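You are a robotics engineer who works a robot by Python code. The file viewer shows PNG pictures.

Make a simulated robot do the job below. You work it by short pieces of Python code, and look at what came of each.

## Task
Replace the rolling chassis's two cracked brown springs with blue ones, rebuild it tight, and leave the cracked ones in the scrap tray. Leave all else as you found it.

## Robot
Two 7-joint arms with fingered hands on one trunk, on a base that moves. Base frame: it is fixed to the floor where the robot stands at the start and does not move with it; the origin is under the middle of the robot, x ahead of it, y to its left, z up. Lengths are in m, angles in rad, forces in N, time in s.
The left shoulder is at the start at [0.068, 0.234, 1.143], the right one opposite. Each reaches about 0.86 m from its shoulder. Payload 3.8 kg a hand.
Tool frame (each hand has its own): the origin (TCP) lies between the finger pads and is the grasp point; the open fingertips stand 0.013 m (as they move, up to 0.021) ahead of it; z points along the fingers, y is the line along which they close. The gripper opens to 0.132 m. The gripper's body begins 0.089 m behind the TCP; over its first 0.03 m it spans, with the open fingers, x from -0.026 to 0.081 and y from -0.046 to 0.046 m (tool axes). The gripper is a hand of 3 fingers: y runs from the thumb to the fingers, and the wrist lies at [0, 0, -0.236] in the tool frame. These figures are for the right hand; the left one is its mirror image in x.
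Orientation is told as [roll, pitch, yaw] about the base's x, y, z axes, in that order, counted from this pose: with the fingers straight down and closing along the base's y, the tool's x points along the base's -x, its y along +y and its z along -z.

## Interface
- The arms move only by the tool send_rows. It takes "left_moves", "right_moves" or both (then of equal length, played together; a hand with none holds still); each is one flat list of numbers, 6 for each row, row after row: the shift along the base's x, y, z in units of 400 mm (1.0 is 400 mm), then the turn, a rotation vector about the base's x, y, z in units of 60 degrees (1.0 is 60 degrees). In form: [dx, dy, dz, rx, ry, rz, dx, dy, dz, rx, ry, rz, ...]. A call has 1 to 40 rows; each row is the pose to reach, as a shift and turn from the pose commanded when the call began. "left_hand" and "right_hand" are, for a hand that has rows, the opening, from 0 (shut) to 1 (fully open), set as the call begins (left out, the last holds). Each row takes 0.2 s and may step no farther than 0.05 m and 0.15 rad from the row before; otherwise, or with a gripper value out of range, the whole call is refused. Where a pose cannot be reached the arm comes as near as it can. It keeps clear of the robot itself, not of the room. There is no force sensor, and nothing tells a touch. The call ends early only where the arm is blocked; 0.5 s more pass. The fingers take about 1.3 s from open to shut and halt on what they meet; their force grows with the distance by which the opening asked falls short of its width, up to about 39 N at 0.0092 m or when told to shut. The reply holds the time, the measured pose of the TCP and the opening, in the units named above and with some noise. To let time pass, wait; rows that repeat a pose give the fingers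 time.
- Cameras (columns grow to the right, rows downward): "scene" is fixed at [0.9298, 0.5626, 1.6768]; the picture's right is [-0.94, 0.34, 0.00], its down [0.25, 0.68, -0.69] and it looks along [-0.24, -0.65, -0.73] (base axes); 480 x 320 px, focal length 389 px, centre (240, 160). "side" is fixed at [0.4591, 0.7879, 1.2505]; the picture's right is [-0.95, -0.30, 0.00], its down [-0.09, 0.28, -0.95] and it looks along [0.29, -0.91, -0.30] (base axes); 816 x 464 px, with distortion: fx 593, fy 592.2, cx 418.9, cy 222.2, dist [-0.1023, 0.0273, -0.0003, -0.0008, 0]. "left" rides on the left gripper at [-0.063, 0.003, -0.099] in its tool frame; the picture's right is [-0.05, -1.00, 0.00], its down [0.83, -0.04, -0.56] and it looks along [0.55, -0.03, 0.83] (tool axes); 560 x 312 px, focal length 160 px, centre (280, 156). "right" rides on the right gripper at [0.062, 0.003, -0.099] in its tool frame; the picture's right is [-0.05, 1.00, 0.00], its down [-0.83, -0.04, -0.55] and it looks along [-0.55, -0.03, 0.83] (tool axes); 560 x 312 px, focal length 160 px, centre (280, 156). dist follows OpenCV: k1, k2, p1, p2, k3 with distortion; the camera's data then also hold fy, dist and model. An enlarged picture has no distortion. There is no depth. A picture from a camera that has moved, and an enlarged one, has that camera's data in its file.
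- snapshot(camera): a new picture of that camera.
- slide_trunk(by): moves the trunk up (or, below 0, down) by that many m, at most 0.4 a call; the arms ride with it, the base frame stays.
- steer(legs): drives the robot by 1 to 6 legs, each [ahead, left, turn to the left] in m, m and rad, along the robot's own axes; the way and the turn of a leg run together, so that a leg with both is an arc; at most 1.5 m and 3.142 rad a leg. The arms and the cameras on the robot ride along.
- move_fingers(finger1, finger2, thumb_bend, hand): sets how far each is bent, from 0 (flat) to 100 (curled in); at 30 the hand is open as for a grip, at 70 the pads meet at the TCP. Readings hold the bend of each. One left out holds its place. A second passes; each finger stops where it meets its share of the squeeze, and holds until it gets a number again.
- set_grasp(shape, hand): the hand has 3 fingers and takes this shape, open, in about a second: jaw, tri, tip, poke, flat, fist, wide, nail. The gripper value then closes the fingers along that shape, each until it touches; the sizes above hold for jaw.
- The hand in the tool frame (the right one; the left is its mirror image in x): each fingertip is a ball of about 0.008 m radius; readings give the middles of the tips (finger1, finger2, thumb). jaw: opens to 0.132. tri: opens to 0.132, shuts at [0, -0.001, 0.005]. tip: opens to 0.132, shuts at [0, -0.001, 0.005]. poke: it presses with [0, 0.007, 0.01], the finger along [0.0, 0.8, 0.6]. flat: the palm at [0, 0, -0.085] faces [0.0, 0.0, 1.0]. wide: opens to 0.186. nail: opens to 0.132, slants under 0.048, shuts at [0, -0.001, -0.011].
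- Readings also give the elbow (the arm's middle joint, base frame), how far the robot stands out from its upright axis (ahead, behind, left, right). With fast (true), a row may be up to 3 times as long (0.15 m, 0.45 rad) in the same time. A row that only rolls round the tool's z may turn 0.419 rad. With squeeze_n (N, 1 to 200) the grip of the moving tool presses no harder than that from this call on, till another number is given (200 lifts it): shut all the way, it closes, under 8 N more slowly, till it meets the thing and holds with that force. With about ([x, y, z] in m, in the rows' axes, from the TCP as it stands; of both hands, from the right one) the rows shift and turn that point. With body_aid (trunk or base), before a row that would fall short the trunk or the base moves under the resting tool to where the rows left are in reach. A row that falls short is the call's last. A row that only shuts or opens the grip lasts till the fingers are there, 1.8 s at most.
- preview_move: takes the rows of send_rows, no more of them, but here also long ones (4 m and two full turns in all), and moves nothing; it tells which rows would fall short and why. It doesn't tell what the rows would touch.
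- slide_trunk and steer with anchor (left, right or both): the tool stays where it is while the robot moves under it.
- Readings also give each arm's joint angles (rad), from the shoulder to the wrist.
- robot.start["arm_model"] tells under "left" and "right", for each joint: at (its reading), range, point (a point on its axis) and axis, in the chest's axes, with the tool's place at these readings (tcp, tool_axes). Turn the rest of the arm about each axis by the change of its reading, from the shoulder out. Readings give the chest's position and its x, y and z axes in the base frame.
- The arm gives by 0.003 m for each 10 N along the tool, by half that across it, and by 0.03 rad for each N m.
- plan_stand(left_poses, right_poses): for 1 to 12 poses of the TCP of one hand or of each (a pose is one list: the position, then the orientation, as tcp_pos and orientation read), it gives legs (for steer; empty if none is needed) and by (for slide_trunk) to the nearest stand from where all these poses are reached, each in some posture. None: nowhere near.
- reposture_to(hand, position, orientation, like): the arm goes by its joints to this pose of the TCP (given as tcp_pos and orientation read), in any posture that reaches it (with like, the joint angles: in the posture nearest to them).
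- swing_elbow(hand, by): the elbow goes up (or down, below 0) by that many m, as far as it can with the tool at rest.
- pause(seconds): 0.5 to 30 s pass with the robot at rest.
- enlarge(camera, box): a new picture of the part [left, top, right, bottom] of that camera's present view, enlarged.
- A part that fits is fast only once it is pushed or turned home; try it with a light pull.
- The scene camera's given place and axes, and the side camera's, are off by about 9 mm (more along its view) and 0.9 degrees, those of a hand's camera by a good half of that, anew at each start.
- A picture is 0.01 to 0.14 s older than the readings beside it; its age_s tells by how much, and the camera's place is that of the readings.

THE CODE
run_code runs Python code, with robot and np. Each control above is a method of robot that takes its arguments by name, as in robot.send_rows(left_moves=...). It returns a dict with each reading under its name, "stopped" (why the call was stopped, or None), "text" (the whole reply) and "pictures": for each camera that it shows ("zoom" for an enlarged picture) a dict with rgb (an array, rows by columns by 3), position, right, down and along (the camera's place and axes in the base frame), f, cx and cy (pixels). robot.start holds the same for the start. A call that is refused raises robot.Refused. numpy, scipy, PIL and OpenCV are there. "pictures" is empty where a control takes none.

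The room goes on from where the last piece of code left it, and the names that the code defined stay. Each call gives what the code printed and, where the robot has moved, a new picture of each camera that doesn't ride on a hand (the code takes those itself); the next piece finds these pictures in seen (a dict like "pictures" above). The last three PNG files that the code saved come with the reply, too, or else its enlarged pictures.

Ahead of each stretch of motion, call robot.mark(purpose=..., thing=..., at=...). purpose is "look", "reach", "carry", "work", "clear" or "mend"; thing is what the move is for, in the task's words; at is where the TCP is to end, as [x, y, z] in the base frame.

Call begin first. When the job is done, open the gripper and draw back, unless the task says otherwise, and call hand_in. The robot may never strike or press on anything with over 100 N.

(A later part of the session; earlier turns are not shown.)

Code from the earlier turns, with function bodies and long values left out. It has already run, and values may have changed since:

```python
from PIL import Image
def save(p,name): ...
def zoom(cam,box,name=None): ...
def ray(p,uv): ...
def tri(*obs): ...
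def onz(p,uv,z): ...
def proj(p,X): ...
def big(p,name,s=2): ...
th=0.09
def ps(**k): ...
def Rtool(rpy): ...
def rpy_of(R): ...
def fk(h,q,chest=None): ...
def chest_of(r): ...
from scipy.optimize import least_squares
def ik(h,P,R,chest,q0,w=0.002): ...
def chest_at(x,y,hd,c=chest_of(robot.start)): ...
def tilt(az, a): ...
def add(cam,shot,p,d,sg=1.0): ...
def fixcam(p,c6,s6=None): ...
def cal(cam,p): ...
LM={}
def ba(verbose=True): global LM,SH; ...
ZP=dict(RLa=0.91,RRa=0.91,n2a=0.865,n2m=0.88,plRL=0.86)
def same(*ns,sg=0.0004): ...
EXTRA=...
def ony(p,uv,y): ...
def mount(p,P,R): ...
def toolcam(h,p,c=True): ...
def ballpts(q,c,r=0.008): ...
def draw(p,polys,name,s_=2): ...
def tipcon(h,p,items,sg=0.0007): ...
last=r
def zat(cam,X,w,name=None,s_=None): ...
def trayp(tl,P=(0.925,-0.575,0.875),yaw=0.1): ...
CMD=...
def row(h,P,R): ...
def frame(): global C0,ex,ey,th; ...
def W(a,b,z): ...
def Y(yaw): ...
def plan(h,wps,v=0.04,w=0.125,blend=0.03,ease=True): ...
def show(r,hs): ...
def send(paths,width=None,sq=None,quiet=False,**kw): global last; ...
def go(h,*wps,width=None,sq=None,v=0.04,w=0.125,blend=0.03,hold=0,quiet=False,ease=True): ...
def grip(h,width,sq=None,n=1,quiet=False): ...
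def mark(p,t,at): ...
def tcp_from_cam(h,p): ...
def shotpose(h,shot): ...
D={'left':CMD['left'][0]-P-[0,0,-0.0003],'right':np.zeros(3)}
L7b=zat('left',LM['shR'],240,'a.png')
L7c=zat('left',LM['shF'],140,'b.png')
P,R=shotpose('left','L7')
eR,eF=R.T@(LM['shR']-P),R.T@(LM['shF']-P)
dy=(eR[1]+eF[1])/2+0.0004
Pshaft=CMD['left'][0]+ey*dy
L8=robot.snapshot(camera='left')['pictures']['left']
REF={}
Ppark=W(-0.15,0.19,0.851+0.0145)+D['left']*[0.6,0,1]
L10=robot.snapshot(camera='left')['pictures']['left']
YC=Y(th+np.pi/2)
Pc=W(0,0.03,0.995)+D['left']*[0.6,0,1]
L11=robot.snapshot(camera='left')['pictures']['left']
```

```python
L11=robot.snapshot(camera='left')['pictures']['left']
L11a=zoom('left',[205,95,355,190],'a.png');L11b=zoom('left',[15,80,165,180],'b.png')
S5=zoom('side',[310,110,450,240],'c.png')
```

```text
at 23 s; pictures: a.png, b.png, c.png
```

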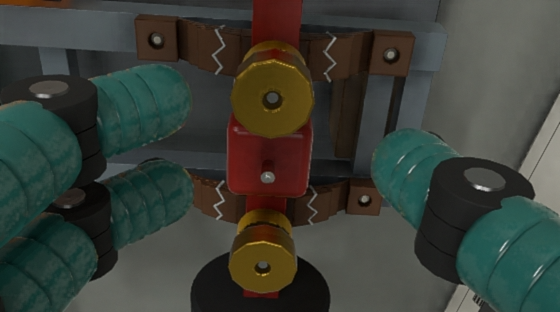

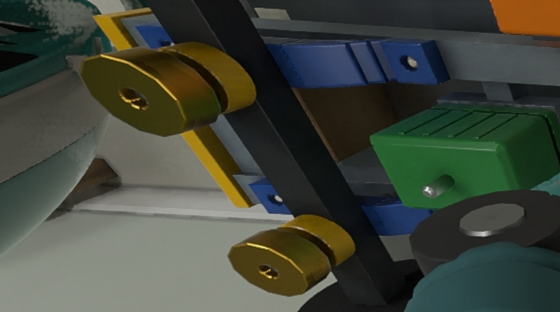

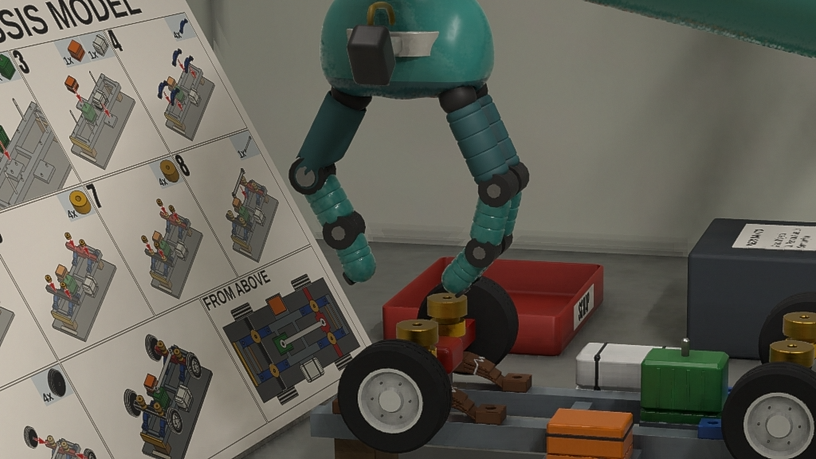

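```python
add('left','L11',L11a,dict(capRL=(273,98),capRR=(263,266),RLb=(157,39),RLa=(391,54),RRa=(364,200)),1.0)
add('left','L11',L11b,dict(capFL=(132,97),capFR=(267,271),FLb=(410,62),FRa=(277,198)),1.3)
EXTRA.append(tipcon('left',L11a,[([-0.012,0.028,0.005],[(150,64),(180,72),(191,100),(180,131)]),([0.0118,0.0278,0.005],[(160,162),(186,175),(193,198)]),([0,-0.0288,0.0037],[(412,128),(382,140),(371,168)])],0.0005))
ZP.pop('RLa',None)
ba();frame();print(C0,th,LM['capRL'],LM['capRR'],LM['RLb'])
P,R=shotpose('left','L11');print(P,rpy_of(R),CMD['left'][0]-P,R.T@(LM['capRL']-P))
zoom('side',[470,188,520,222],'a.png');zoom('side',[372,186,422,220],'b.png');zoom('left',[20,85,100,180],'c.png');
```

```text
rms 0.585445493050494 [('R0', 'capRL', array([0.5, 2.9])), ('R0', 'capRR', array([-0.2,  3.4]))]
side [ 0.0008  0.0029 -0.0042  0.0055 -0.005   0.0043]
scene [-0.0044  0.0012 -0.0024 -0.0047 -0.0145  0.0108]
left [-0.0007  0.0044  0.0018 -0.0016  0.0025 -0.0089]
right [ 0.003   0.0009  0.006  -0.0084 -0.0054  0.0036]
{'L1': array([-0.0001,  0.0001, -0.0007,  0.0005,  0.0002,  0.0007]), 'L11': array([ 0.0008,  0.0003,  0.0002, -0.0001, -0.0001,  0.    ]), 'L2': array([-0.0003, -0.0001, -0.0001, -0.0002,  0.0003,  0.0004]), 'L5': array([ 0.0008, -0.0001,  0.0005, -0.0001, -0.0005,  0.0005]), 'L6': array([-0.0009, -0.0002,  0.0005, -0.    ,  0.0002,  0.    ]), 'L7': array([-0.0005, -0.0004, -0.0002, -0.0002, -0.0001, -0.0003]), 'R0': array([ 0.0001,  0.0002,  0.0004, -0.0002, -0.0017,  0.0005]), 'R5': array([ 0.0001, -0.    , -0.0005,  0.    ,  0.0009, -0.0011])}
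[ 0.8584 -0.2422  0.    ] 0.08562911827940668 [ 0.8559 -0.2122  0.9608] [ 0.861  -0.2722  0.9607] [ 0.8159 -0.2155  0.9165]
[ 0.8582 -0.2136  0.9955] [ 0.0001 -0.0032  1.6565] [-0.0005  0.0015  0.0015] [-0.0014  0.0022  0.0347]
at 23 s; pictures: a.png, b.png, c.png
```

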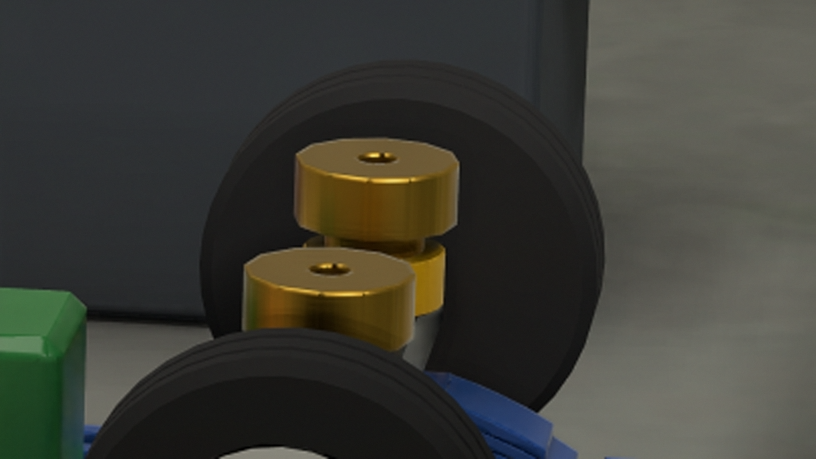

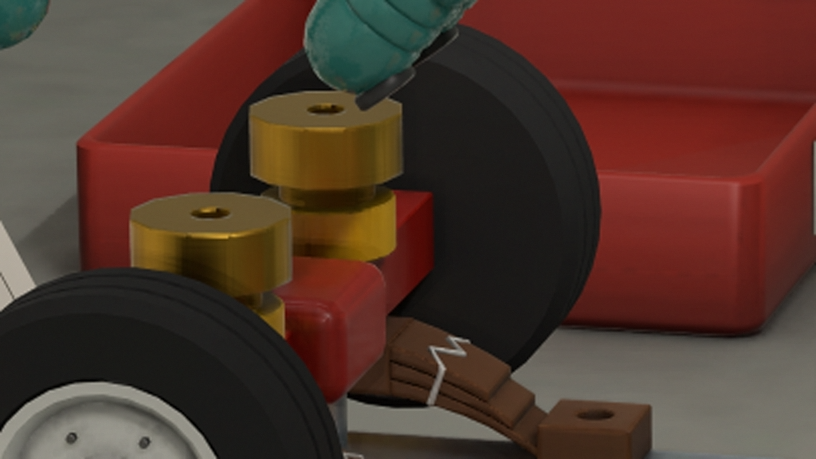

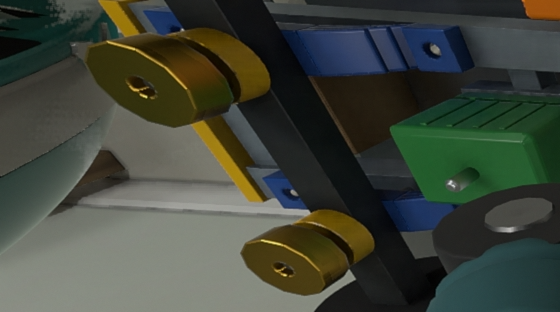

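```python
D90=CMD['left'][0]-P
Pg=W(0,0.03,0.9612)-YC@np.array([0,0.002,0])+D90
r=go('left',(Pg,YC),v=0.015,quiet=True)
r=grip('left',0.0,sq=30)
REF['capRL_grasp']=Pg.copy()
A0=zoom('side',[365,180,435,226],'a.png');B0=zoom('left',[220,105,340,175])
mark('work','left rear brass cap',Pg+[0,0,0.004])
r=go('left',(Pg+[0,0,0.004],None),v=0.002,ease=False)
A1=zoom('side',[365,180,435,226],'b.png');B1=zoom('left',[220,105,340,175],'c.png')
```

```text
left t 25.3 tcp [ 0.8562 -0.2108  0.9613] err mm [-1.2 -0.1 -1.4] rpy [-0.001, -0.002, 1.657] w 0.0147 tips [[-0.0114, 0.0105, 0.0057], [0.0121, 0.0132, 0.006], [0.0003, -0.017, 0.0028]] q [2.012, 0.698, -1.381, 1.4, -1.389, 1.56, 1.22] elbow [0.7045, 0.0484, 1.1974] chest [0.3445, -0.2397, 1.1278]
left t 26.1 tcp [ 0.8579 -0.2106  0.9618] err mm [ 0.5  0.1 -4.9] rpy [0.003, -0.002, 1.661] w 0.0145 tips [[-0.0114, 0.0105, 0.0057], [0.013, 0.0148, 0.0054], [0.0001, -0.0148, 0.0033]] q [2.012, 0.698, -1.381, 1.396, -1.388, 1.562, 1.22] elbow [0.7045, 0.0484, 1.1974] chest [0.3445, -0.2391, 1.1281]
at 26 s; pictures: scene, side, a.png, b.png, c.png
```

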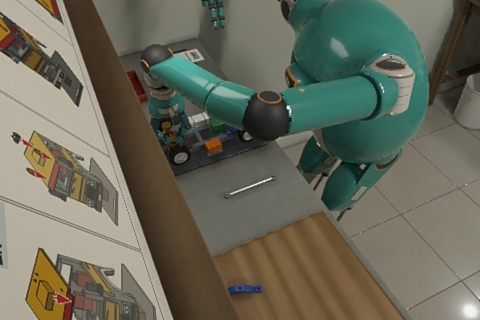

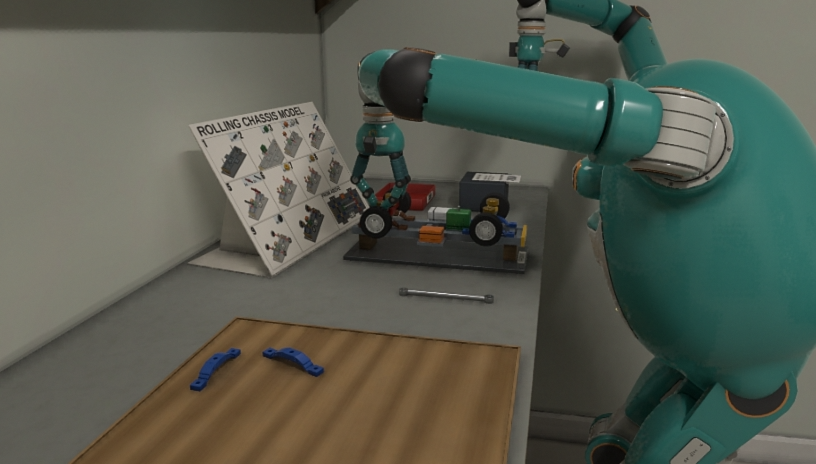

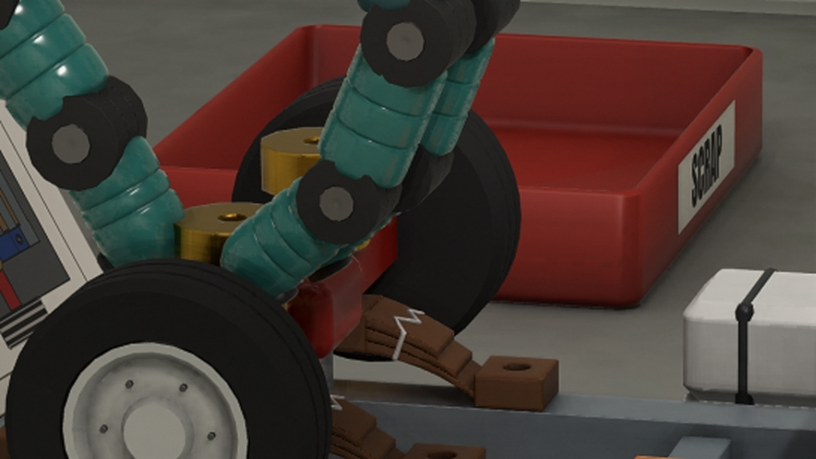

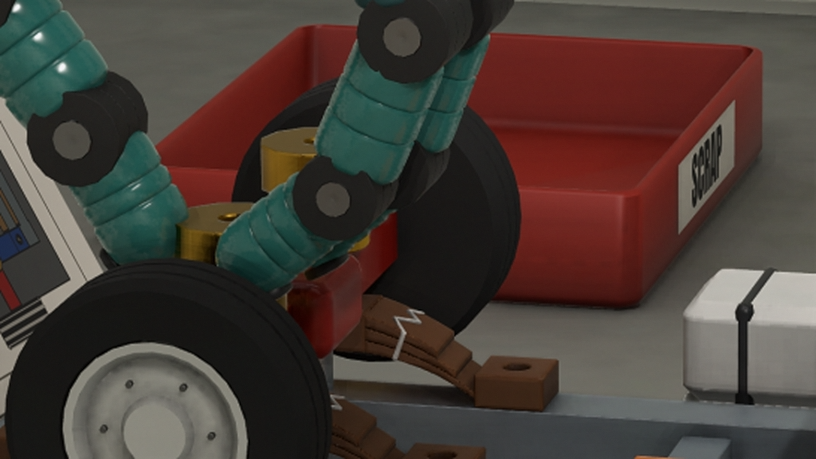

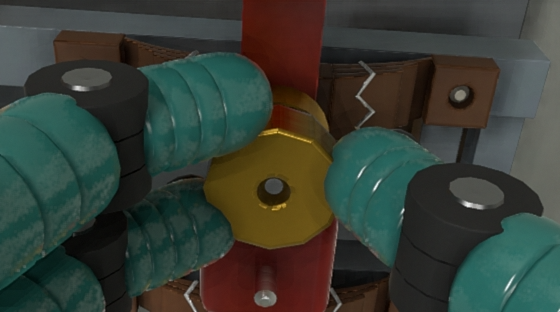

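```python
def intool(h,p,uv,z):
    return onz(toolcam(h,p),uv,z)
print(tcp_from_cam('left',B0),tcp_from_cam('left',B1)[0])
for z in (-0.001,0,0.001): print(intool('left',B1,(272,189),z))
big(B0,'a.png');draw(B1,[(ballpts(toolcam('left',B1),t),'red') for t in last['left_fingertips']],'b.png')
print(last['text'])
```

```text
(array([ 0.8558, -0.2102,  0.9609]), array([[ 0.0845, -0.9964, -0.0016],
       [-0.9964, -0.0845,  0.0033],
       [-0.0035,  0.0013, -1.    ]])) [ 0.857  -0.2108  0.9615]
[ 0.0007  0.0013 -0.001 ]
[0.0013 0.0013 0.    ]
[0.0019 0.0013 0.001 ]
time: 26.1
left_tcp_pos: [0.8579, -0.2106, 0.9618]
left_orientation: [0.003, -0.002, 1.661]
left_gripper_width: 0.0145
left_shape: jaw
left_bend: [69.0, 66.0, 65.0]
left_fingertips: [[-0.0114, 0.0105, 0.0057], [0.013, 0.0148, 0.0054], [0.0001, -0.0148, 0.0033]]
left_joint angles: [2.012, 0.698, -1.381, 1.396, -1.388, 1.562, 1.22]
left_elbow: [0.7045, 0.0484, 1.1974]
right_tcp_pos: [0.6377, -0.5451, 1.116]
right_orientation: [0.0, -0.003, -0.002]
right_gripper_width: 0.1317
right_shape: jaw
right_bend: [30.0, 30.0, 30.0]
right_fingertips: [[0.0124, 0.0741, 0.0054], [-0.0124, 0.0737, 0.0056], [0.0, -0.0754, 0.0043]]
right_joint angles: [0.269, 2.101, 0.648, 2.1, -0.859, 1.712, 2.429]
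right_elbow: [0.4294, -0.7514, 1.2917]
left joints allow a turn about the tool's z of: [4.189, -1.745]
trunk travel left (down, up): [-0.425, 0.057]
robot x, y, heading: [0.3241, -0.2391, -0.002]
stands out: [0.598, 0.28, 0.354, 0.588]
chest position: [0.3445, -0.2391, 1.1281]
chest axes: [[0.9392, -0.0002, -0.3435], [0.0002, 1.0, 0.0], [0.3435, 0.0, 0.9392]]
at 26 s; pictures: a.png, b.png
```

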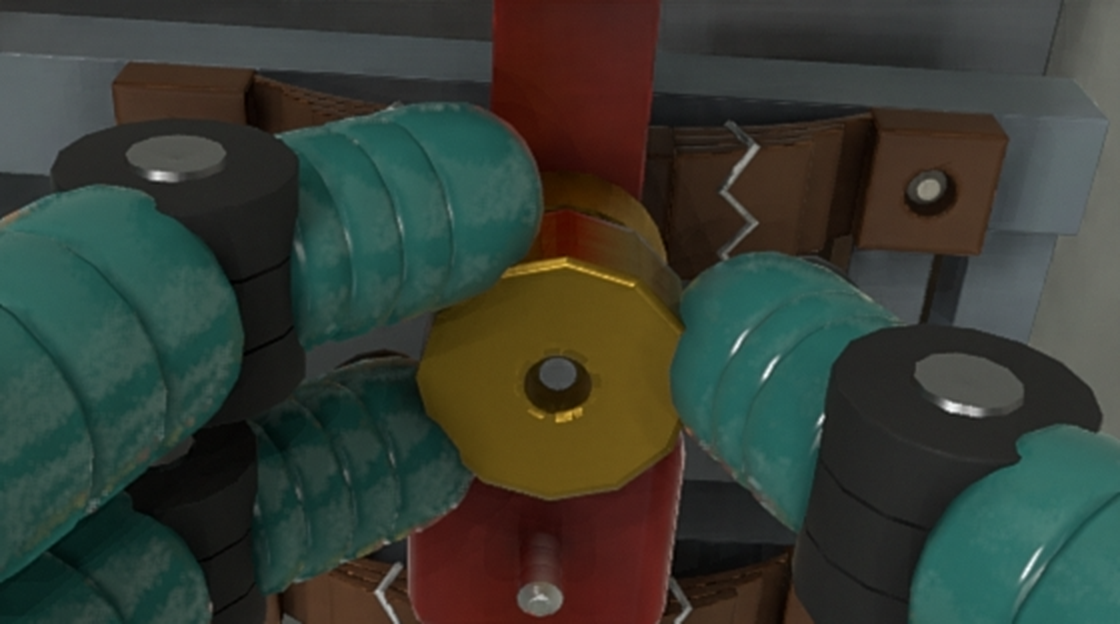

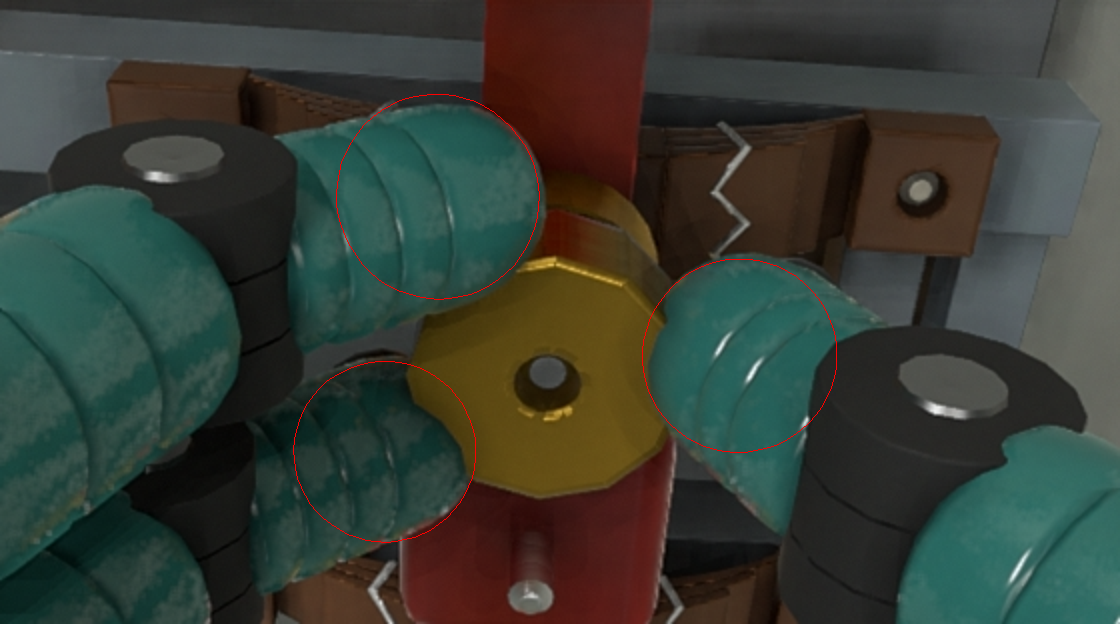

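```python
def yaw_of(R): return float(np.arctan2(-R[0,1],R[1,1]))
capoff=np.array([0.0003,0.0015,0])
AX={'L':(Pg+YC@np.array([0.0013,0.0013,0]))*[1,1,0]}
def at_axis(ax,yaw,z,off=None):
    R=Y(yaw);return (ax+[0,0,z]-R@(capoff if off is None else off),R)
def turnpath(ax,y0,y1,z0,z1,step=0.2,off=None):
    n=int(np.ceil(abs(y1-y0)/step))+1;wt=np.ones(n);wt[0]=wt[-1]=0.5
    return [at_axis(ax,y0+u*(y1-y0),z0+u*(z1-z0),off) for u in np.cumsum(wt)/wt.sum()]
yc=yaw_of(YC);zg=Pg[2]
mark('work','left rear brass cap',Pg)
r=send({'left':[at_axis(AX['L'],yc,zg+0.0005)]+turnpath(AX['L'],yc,yc+0.78,zg+0.0005,zg+0.001,0.13)})
A2=zoom('side',[365,180,435,226],'a.png');B2=zoom('left',[220,105,340,175]);big(B2,'b.png')
```

```text
left t 28.3 tcp [ 0.8557 -0.2083  0.9645] err mm [-1.3  2.5  0.8] rpy [-0.001, -0.009, 2.43] w 0.0119 tips [[-0.012, -0.0017, 0.0009], [0.0117, 0.0175, 0.0064], [0.0012, -0.0124, 0.0019]] q [2.056, 0.7, -1.445, 1.389, -1.34, 1.531, 1.981] elbow [0.7025, 0.0447, 1.2073] chest [0.3439, -0.2398, 1.1282]
at 28 s; pictures: scene, side, a.png, b.png
```

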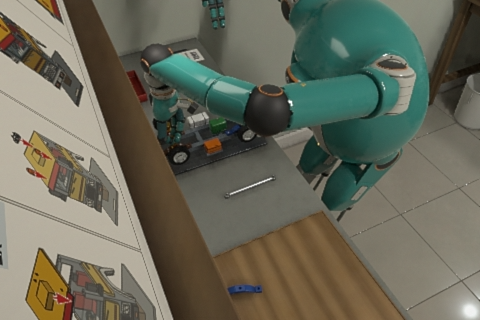

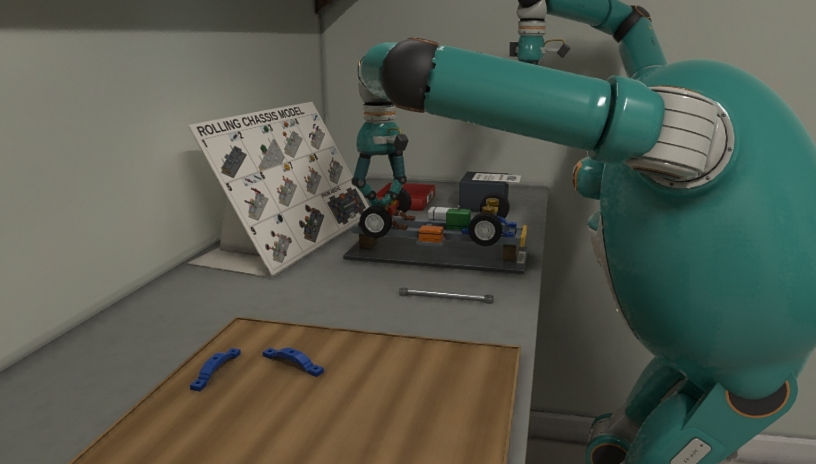

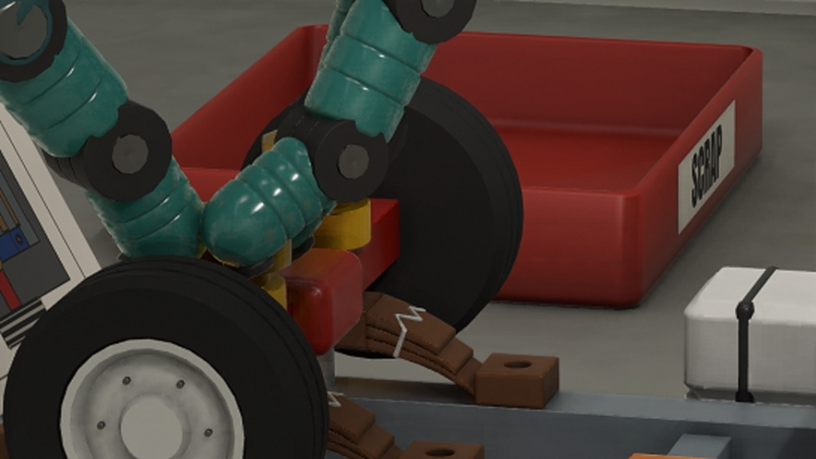

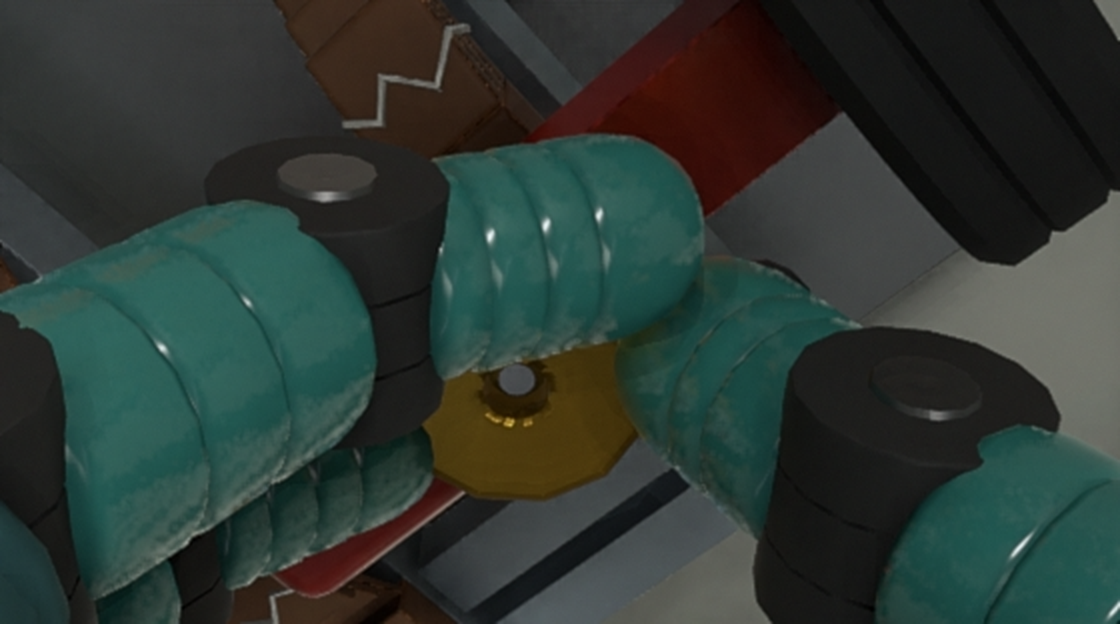

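```python
mark('mend','left rear brass cap',CMD['left'][0])
r=grip('left',0.036)
L12=robot.snapshot(camera='left')['pictures']['left'];big(L12,'a.png')
B3=zoom('left',[220,105,340,175]);big(B3,'b.png')
S6=zoom('side',[335,160,545,285],'c.png')
```

```text
left t 29.8 tcp [ 0.8581 -0.2106  0.9643] err mm [1.1 0.2 0.6] rpy [-0.002, -0.002, 2.435] w 0.0374 tips [[-0.0121, 0.0287, 0.0054], [0.012, 0.026, 0.0054], [0.0, -0.027, 0.0041]] q [2.058, 0.696, -1.445, 1.384, -1.342, 1.527, 1.984] elbow [0.7011, 0.0429, 1.206] chest [0.3441, -0.2402, 1.1282]
at 30 s; pictures: scene, side, a.png, b.png, c.png
```

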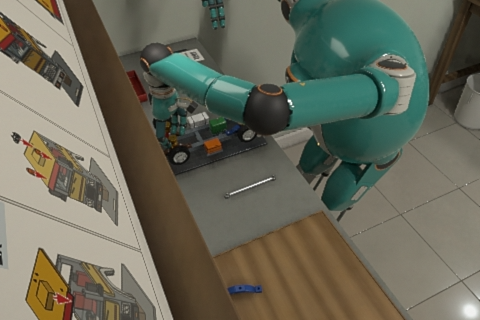

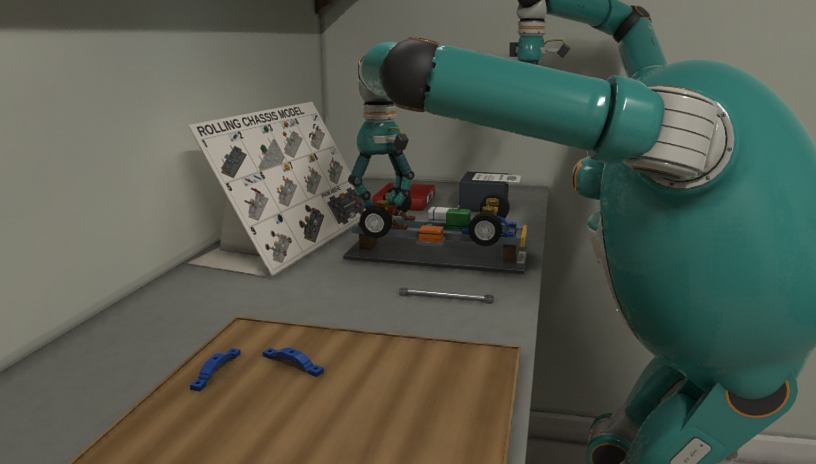

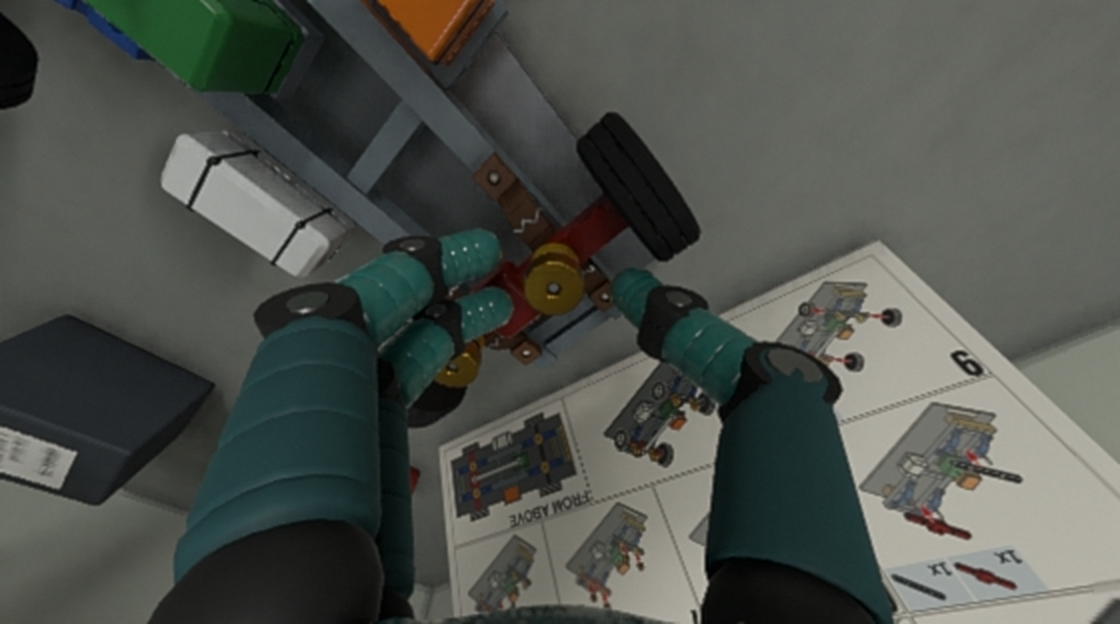

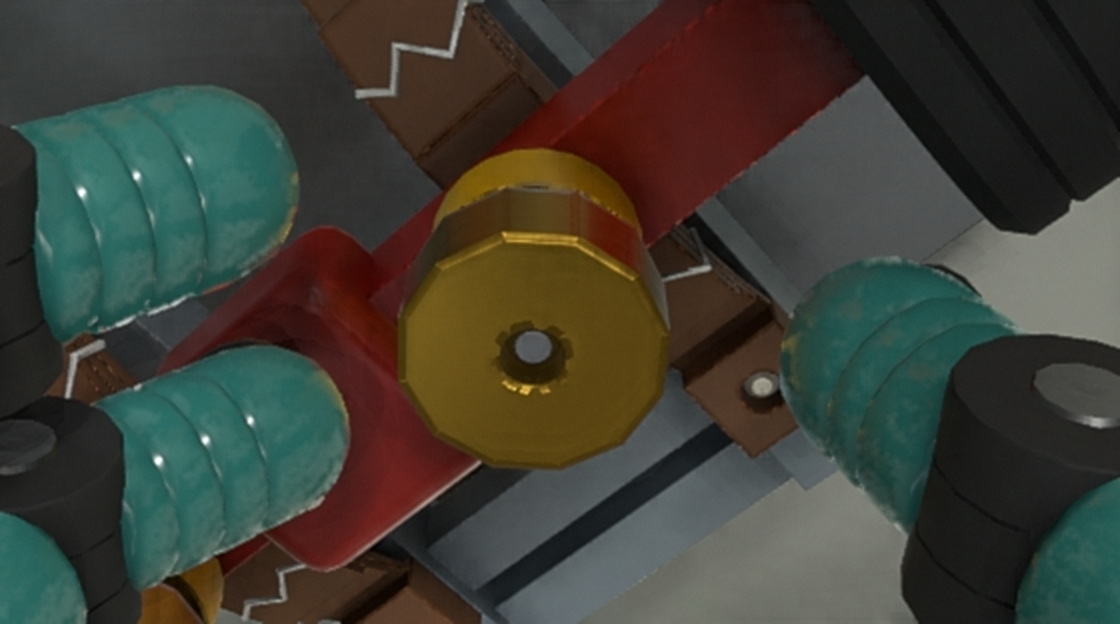

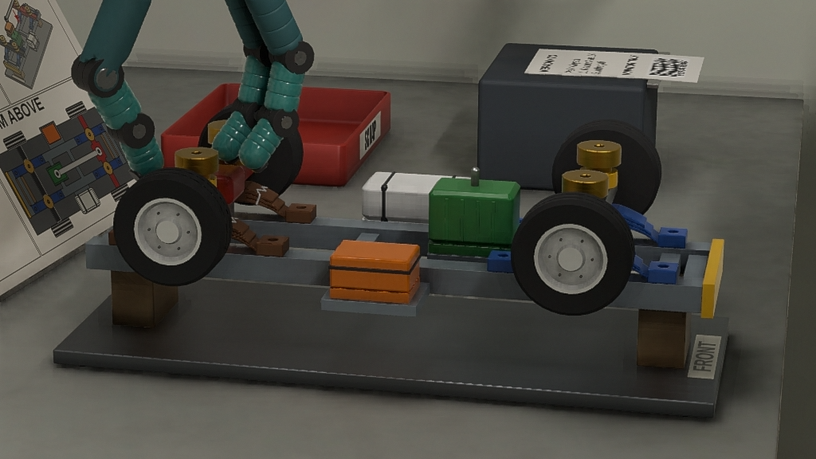

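```python
p=zoom('left',[260,245,354,312]);
Image.fromarray(p['rgb'].astype(np.uint8)).rotate(180).resize((1120,624),Image.BICUBIC).save('a.png')
zoom('side',[285,152,335,200],'b.png');zoom('side',[250,130,300,172],'c.png');
```

```text
at 30 s; pictures: a.png, b.png, c.png
```

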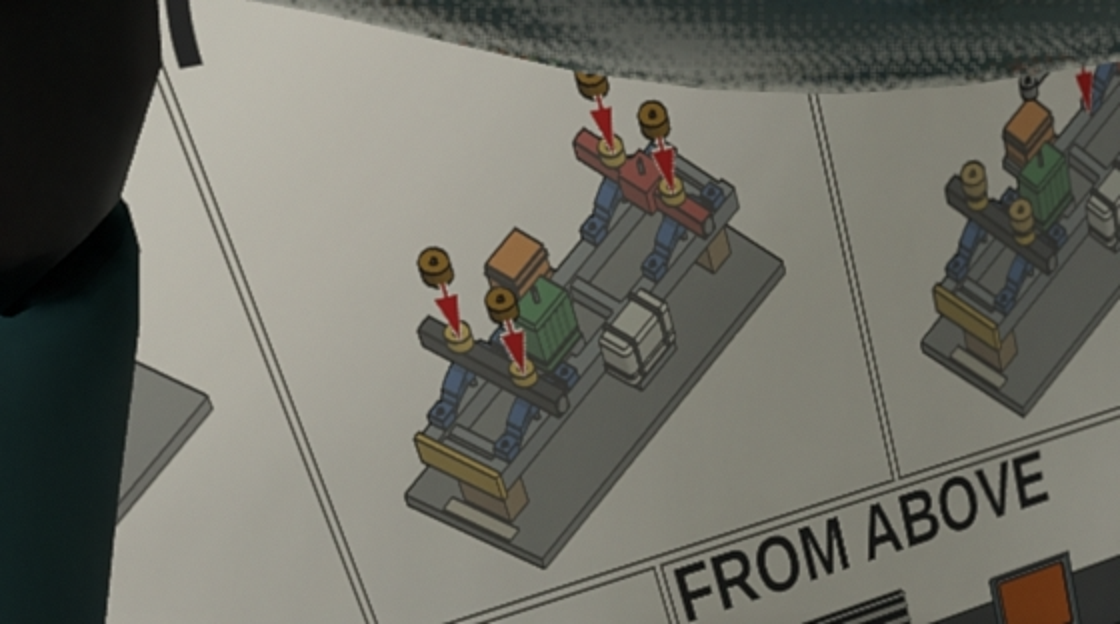

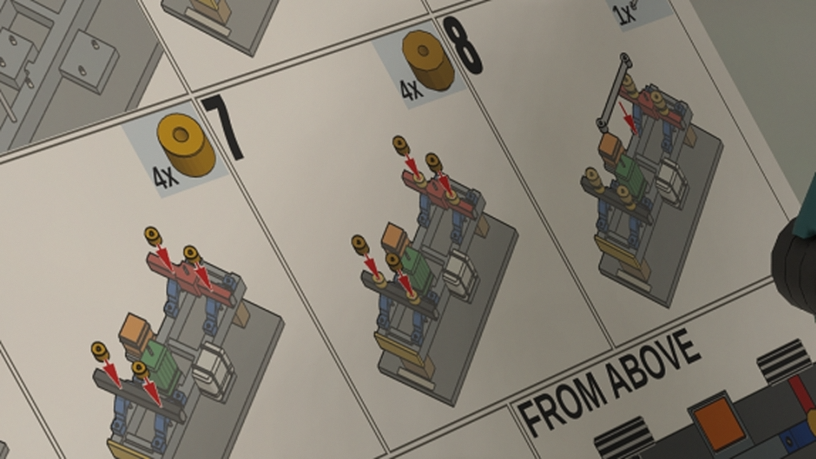

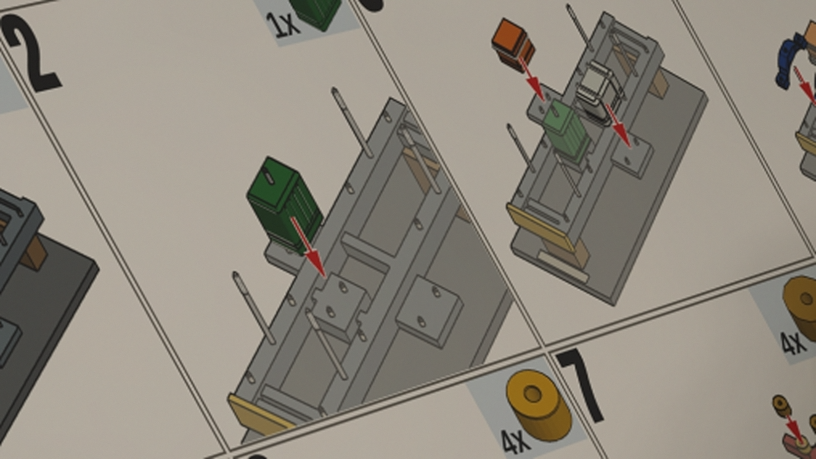

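```python
CH={'capRL':(0,.03,.9608),'capRR':(0,-.03,.9608),'capFL':(-.2,.03,.9608),'capFR':(-.2,-.03,.9608),
    'RLa':(.04,.03,.9165),'RLb':(-.04,.03,.9165),'RRa':(.04,-.03,.9165),'RRb':(-.04,-.03,.9165),
    'FLb':(-.16,.03,.9165),'FRb':(-.16,-.03,.9165),'FLa':(-.24,.03,.9165),'FRa':(-.24,-.03,.9165)}
def cmdcam(h,p,pose=None):
    P,R=CMD[h] if pose is None else pose;q=toolcam(h,p)
    q.update(position=P+R@q['position'],right=R@q['right'],down=R@q['down'],along=R@q['along']);return q
CF={}
def chW(cf,a,b,z):
    c,s_=np.cos(cf[2]),np.sin(cf[2]);return np.array([cf[0]+a*c-b*s_,cf[1]+a*s_+b*c,z+cf[3]])
def locate(h,views,prior=None,sgz=0.0007,sgy=0.02,store=True):
    x0=np.array([0.859,-0.242,th,0.0015]) if prior is None else np.array(prior)
    cams=[(cmdcam(h,p),d) for p,d in views]
    def f(x):
        r=[]
        for q,d in cams:
            for n,uv in d.items(): r+=list(proj(q,chW(x,*CH[n]))-uv)
        return np.r_[r,(x[3]-x0[3])/sgz,(x[2]-x0[2])/sgy]
    so=least_squares(f,x0,x_scale=0.001);print('chassis in cmd frame',so.x,'res',so.fun.round(1))
    if store: CF[h]=so.x
    return so.x
print(locate('left',[(B3,dict(capRL=(266.5,177),RLa=(381,194)))]))
B4=zoom('left',[215,75,335,195]);big(B4,'a.png')
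```

```text
chassis in cmd frame [ 0.8577 -0.2425  0.0742  0.0013] res [-0.3 -0.2  0.4  0.3 -0.2 -0.6]
[ 0.8577 -0.2425  0.0742  0.0013]
at 30 s; pictures: a.png
```

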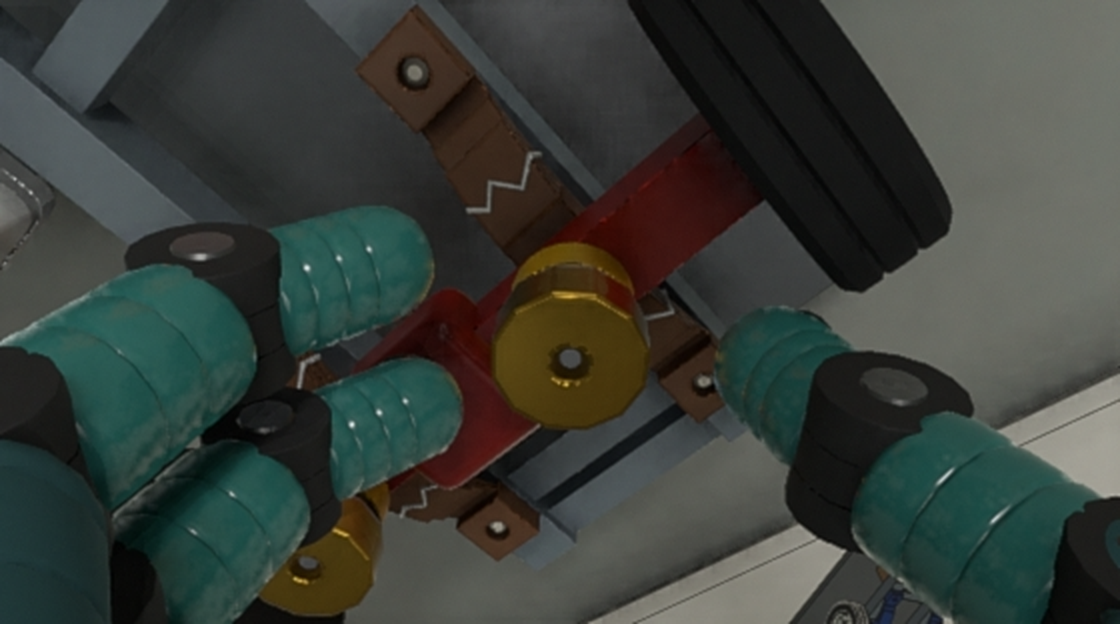

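```python
cf=locate('left',[(B4,dict(capRL=(285,180.5),RLb=(206.5,36.5),RLa=(352,191.5),RRa=(248.5,264.5),capRR=(155,283.5)))])
AX['L']=chW(cf,*CH['capRL'])*[1,1,0];y1=yaw_of(CMD['left'][1]);print(AX,y1)
capoff=np.array([-0.0005,0.0017,0]);zg=0.9612+cf[3]
mark('work','left rear brass cap',AX['L']+[0,0,zg])
r=send({'left':[at_axis(AX['L'],y1,zg)]*7},width=0.006,sq=60)
B5=zoom('left',[220,105,340,175]);big(B5,'a.png')
r=send({'left':turnpath(AX['L'],y1,y1+0.26,zg,zg,0.07)})
B6=zoom('left',[220,105,340,175]);big(B6,'b.png')
```

```text
chassis in cmd frame [ 0.8586 -0.2428  0.0848  0.0003] res [ 0.3  0.9  0.1 -0.4  0.7 -0.7  0.9 -0.3 -1.6  0.6 -1.8 -0. ]
{'L': array([ 0.856 , -0.2129,  0.    ])} 2.436797980741262
left t 31.6 tcp [ 0.8571 -0.2114  0.9613] err mm [-0.4  0.6 -0.2] rpy [0.0, -0.006, 2.431] w 0.0146 tips [[-0.0119, 0.0118, 0.0028], [0.012, 0.0154, 0.0054], [0.0005, -0.0139, 0.0031]] q [2.053, 0.695, -1.447, 1.384, -1.344, 1.522, 1.979] elbow [0.7037, 0.0422, 1.2037] chest [0.3442, -0.2403, 1.1281]
left t 32.9 tcp [ 0.8573 -0.2116  0.9614] err mm [ 0.1  0.  -0.1] rpy [-0.001, -0.003, 2.694] w 0.0145 tips [[-0.0116, 0.0137, 0.0033], [0.0122, 0.0138, 0.005], [0.0005, -0.0139, 0.0031]] q [2.061, 0.698, -1.461, 1.388, -1.333, 1.51, 2.241] elbow [0.7014, 0.0463, 1.2075] chest [0.3451, -0.2399, 1.1277]
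at 33 s; pictures: scene, side, a.png, b.png
```

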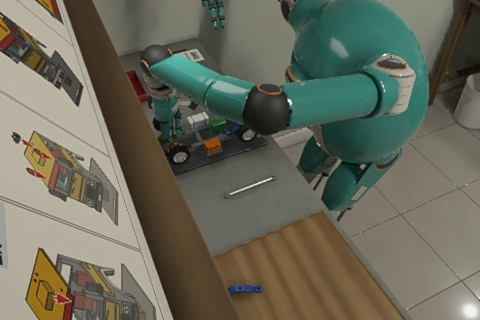

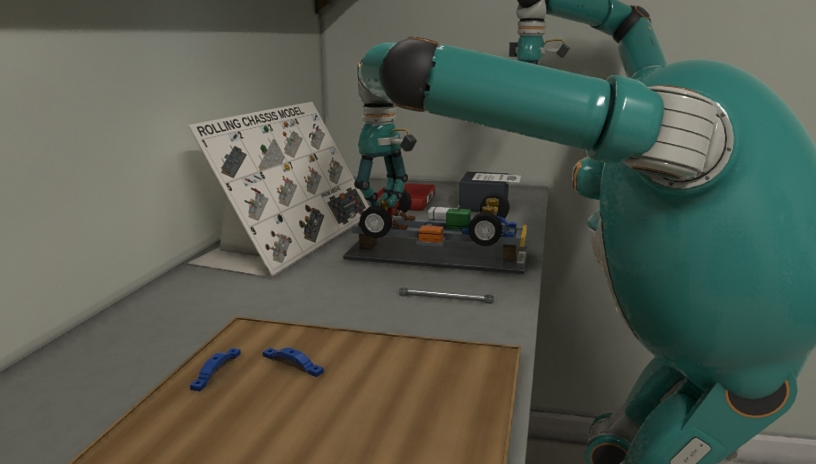

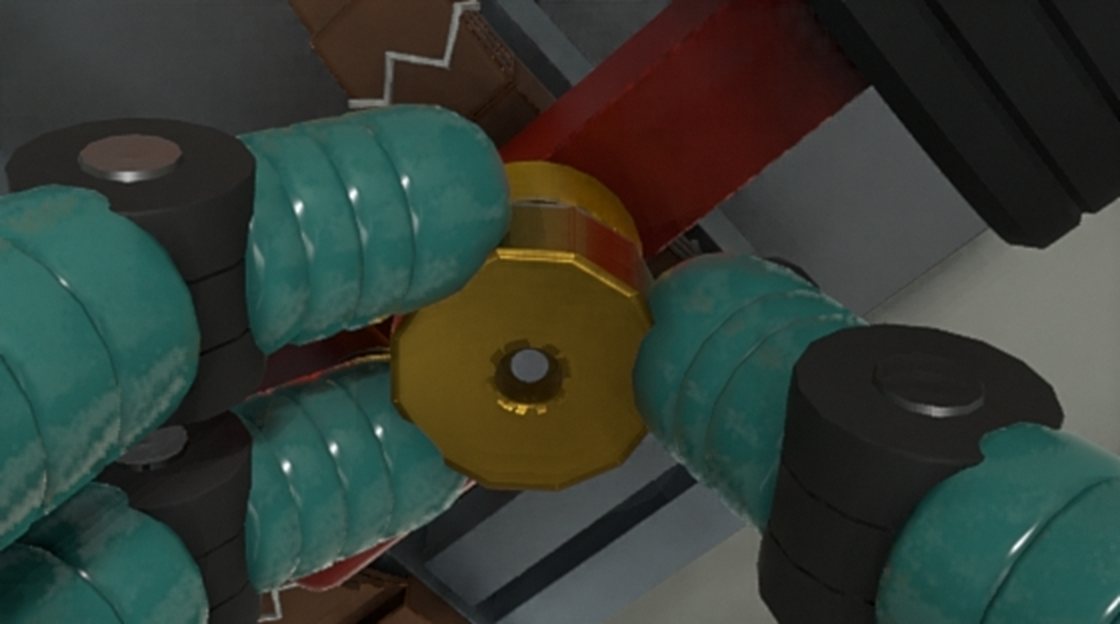

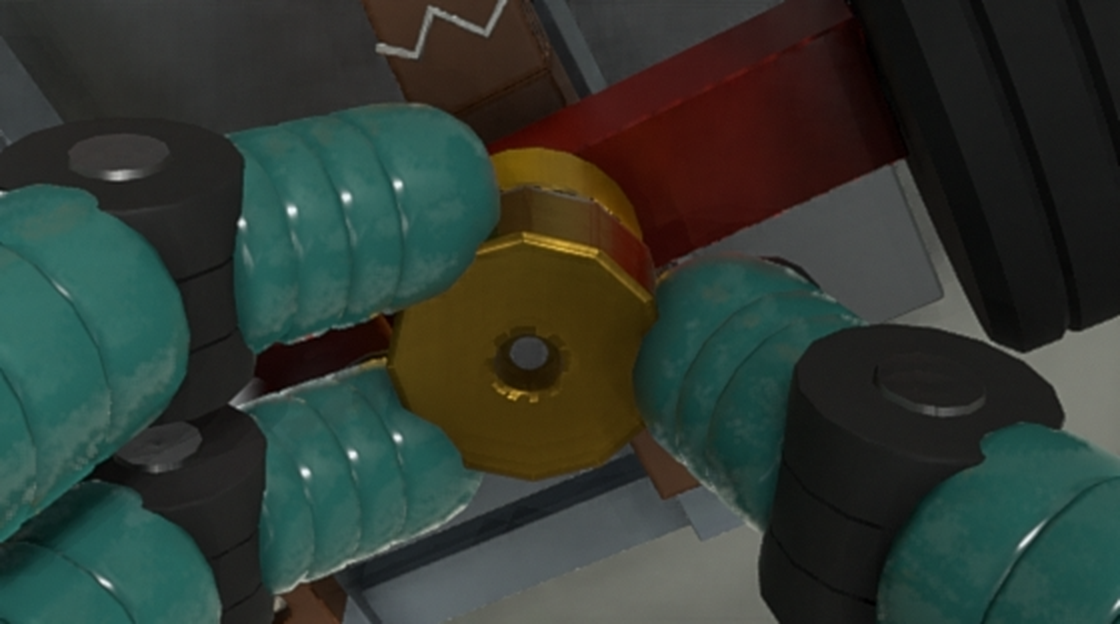

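```python
P0=CMD['left'][0].copy();ims=[]
box=[350,180,470,262]
ims.append(zoom('side',box)['rgb'])
zc0=tcp_from_cam('left',B6)[0][2]
for dz in (0.005,0.008):
    r=go('left',(P0+[0,0,dz],None),v=0.002,ease=False)
    p=zoom('left',[220,105,340,175]);ims.append(zoom('side',box)['rgb'])
    rise=tcp_from_cam('left',p)[0][2]-zc0;print(dz,'rise',rise)
    if rise>dz-0.0015: break
big(p,'a.png');Image.fromarray(np.vstack(ims).astype(np.uint8)).save('b.png')
```

```text
left t 33.5 tcp [ 0.8589 -0.2105  0.9613] err mm [ 1.7  1.1 -5.2] rpy [0.001, -0.006, 2.694] w 0.0145 tips [[-0.0116, 0.0137, 0.0033], [0.0122, 0.0138, 0.005], [0.0005, -0.0139, 0.0031]] q [2.063, 0.696, -1.461, 1.388, -1.332, 1.515, 2.243] elbow [0.703, 0.0409, 1.21] chest [0.3446, -0.24, 1.1281]
0.005 rise 0.0008386322655445921
left t 34.0 tcp [ 0.8577 -0.2107  0.962 ] err mm [ 0.5  0.9 -7.5] rpy [-0.002, -0.006, 2.694] w 0.0142 tips [[-0.0116, 0.0137, 0.0033], [0.0122, 0.0138, 0.005], [0.0005, -0.0139, 0.0031]] q [2.065, 0.696, -1.459, 1.386, -1.332, 1.517, 2.243] elbow [0.7, 0.0455, 1.2083] chest [0.3449, -0.2401, 1.1281]
0.008 rise 0.0012532558692964768
at 34 s; pictures: scene, side, a.png, b.png
```

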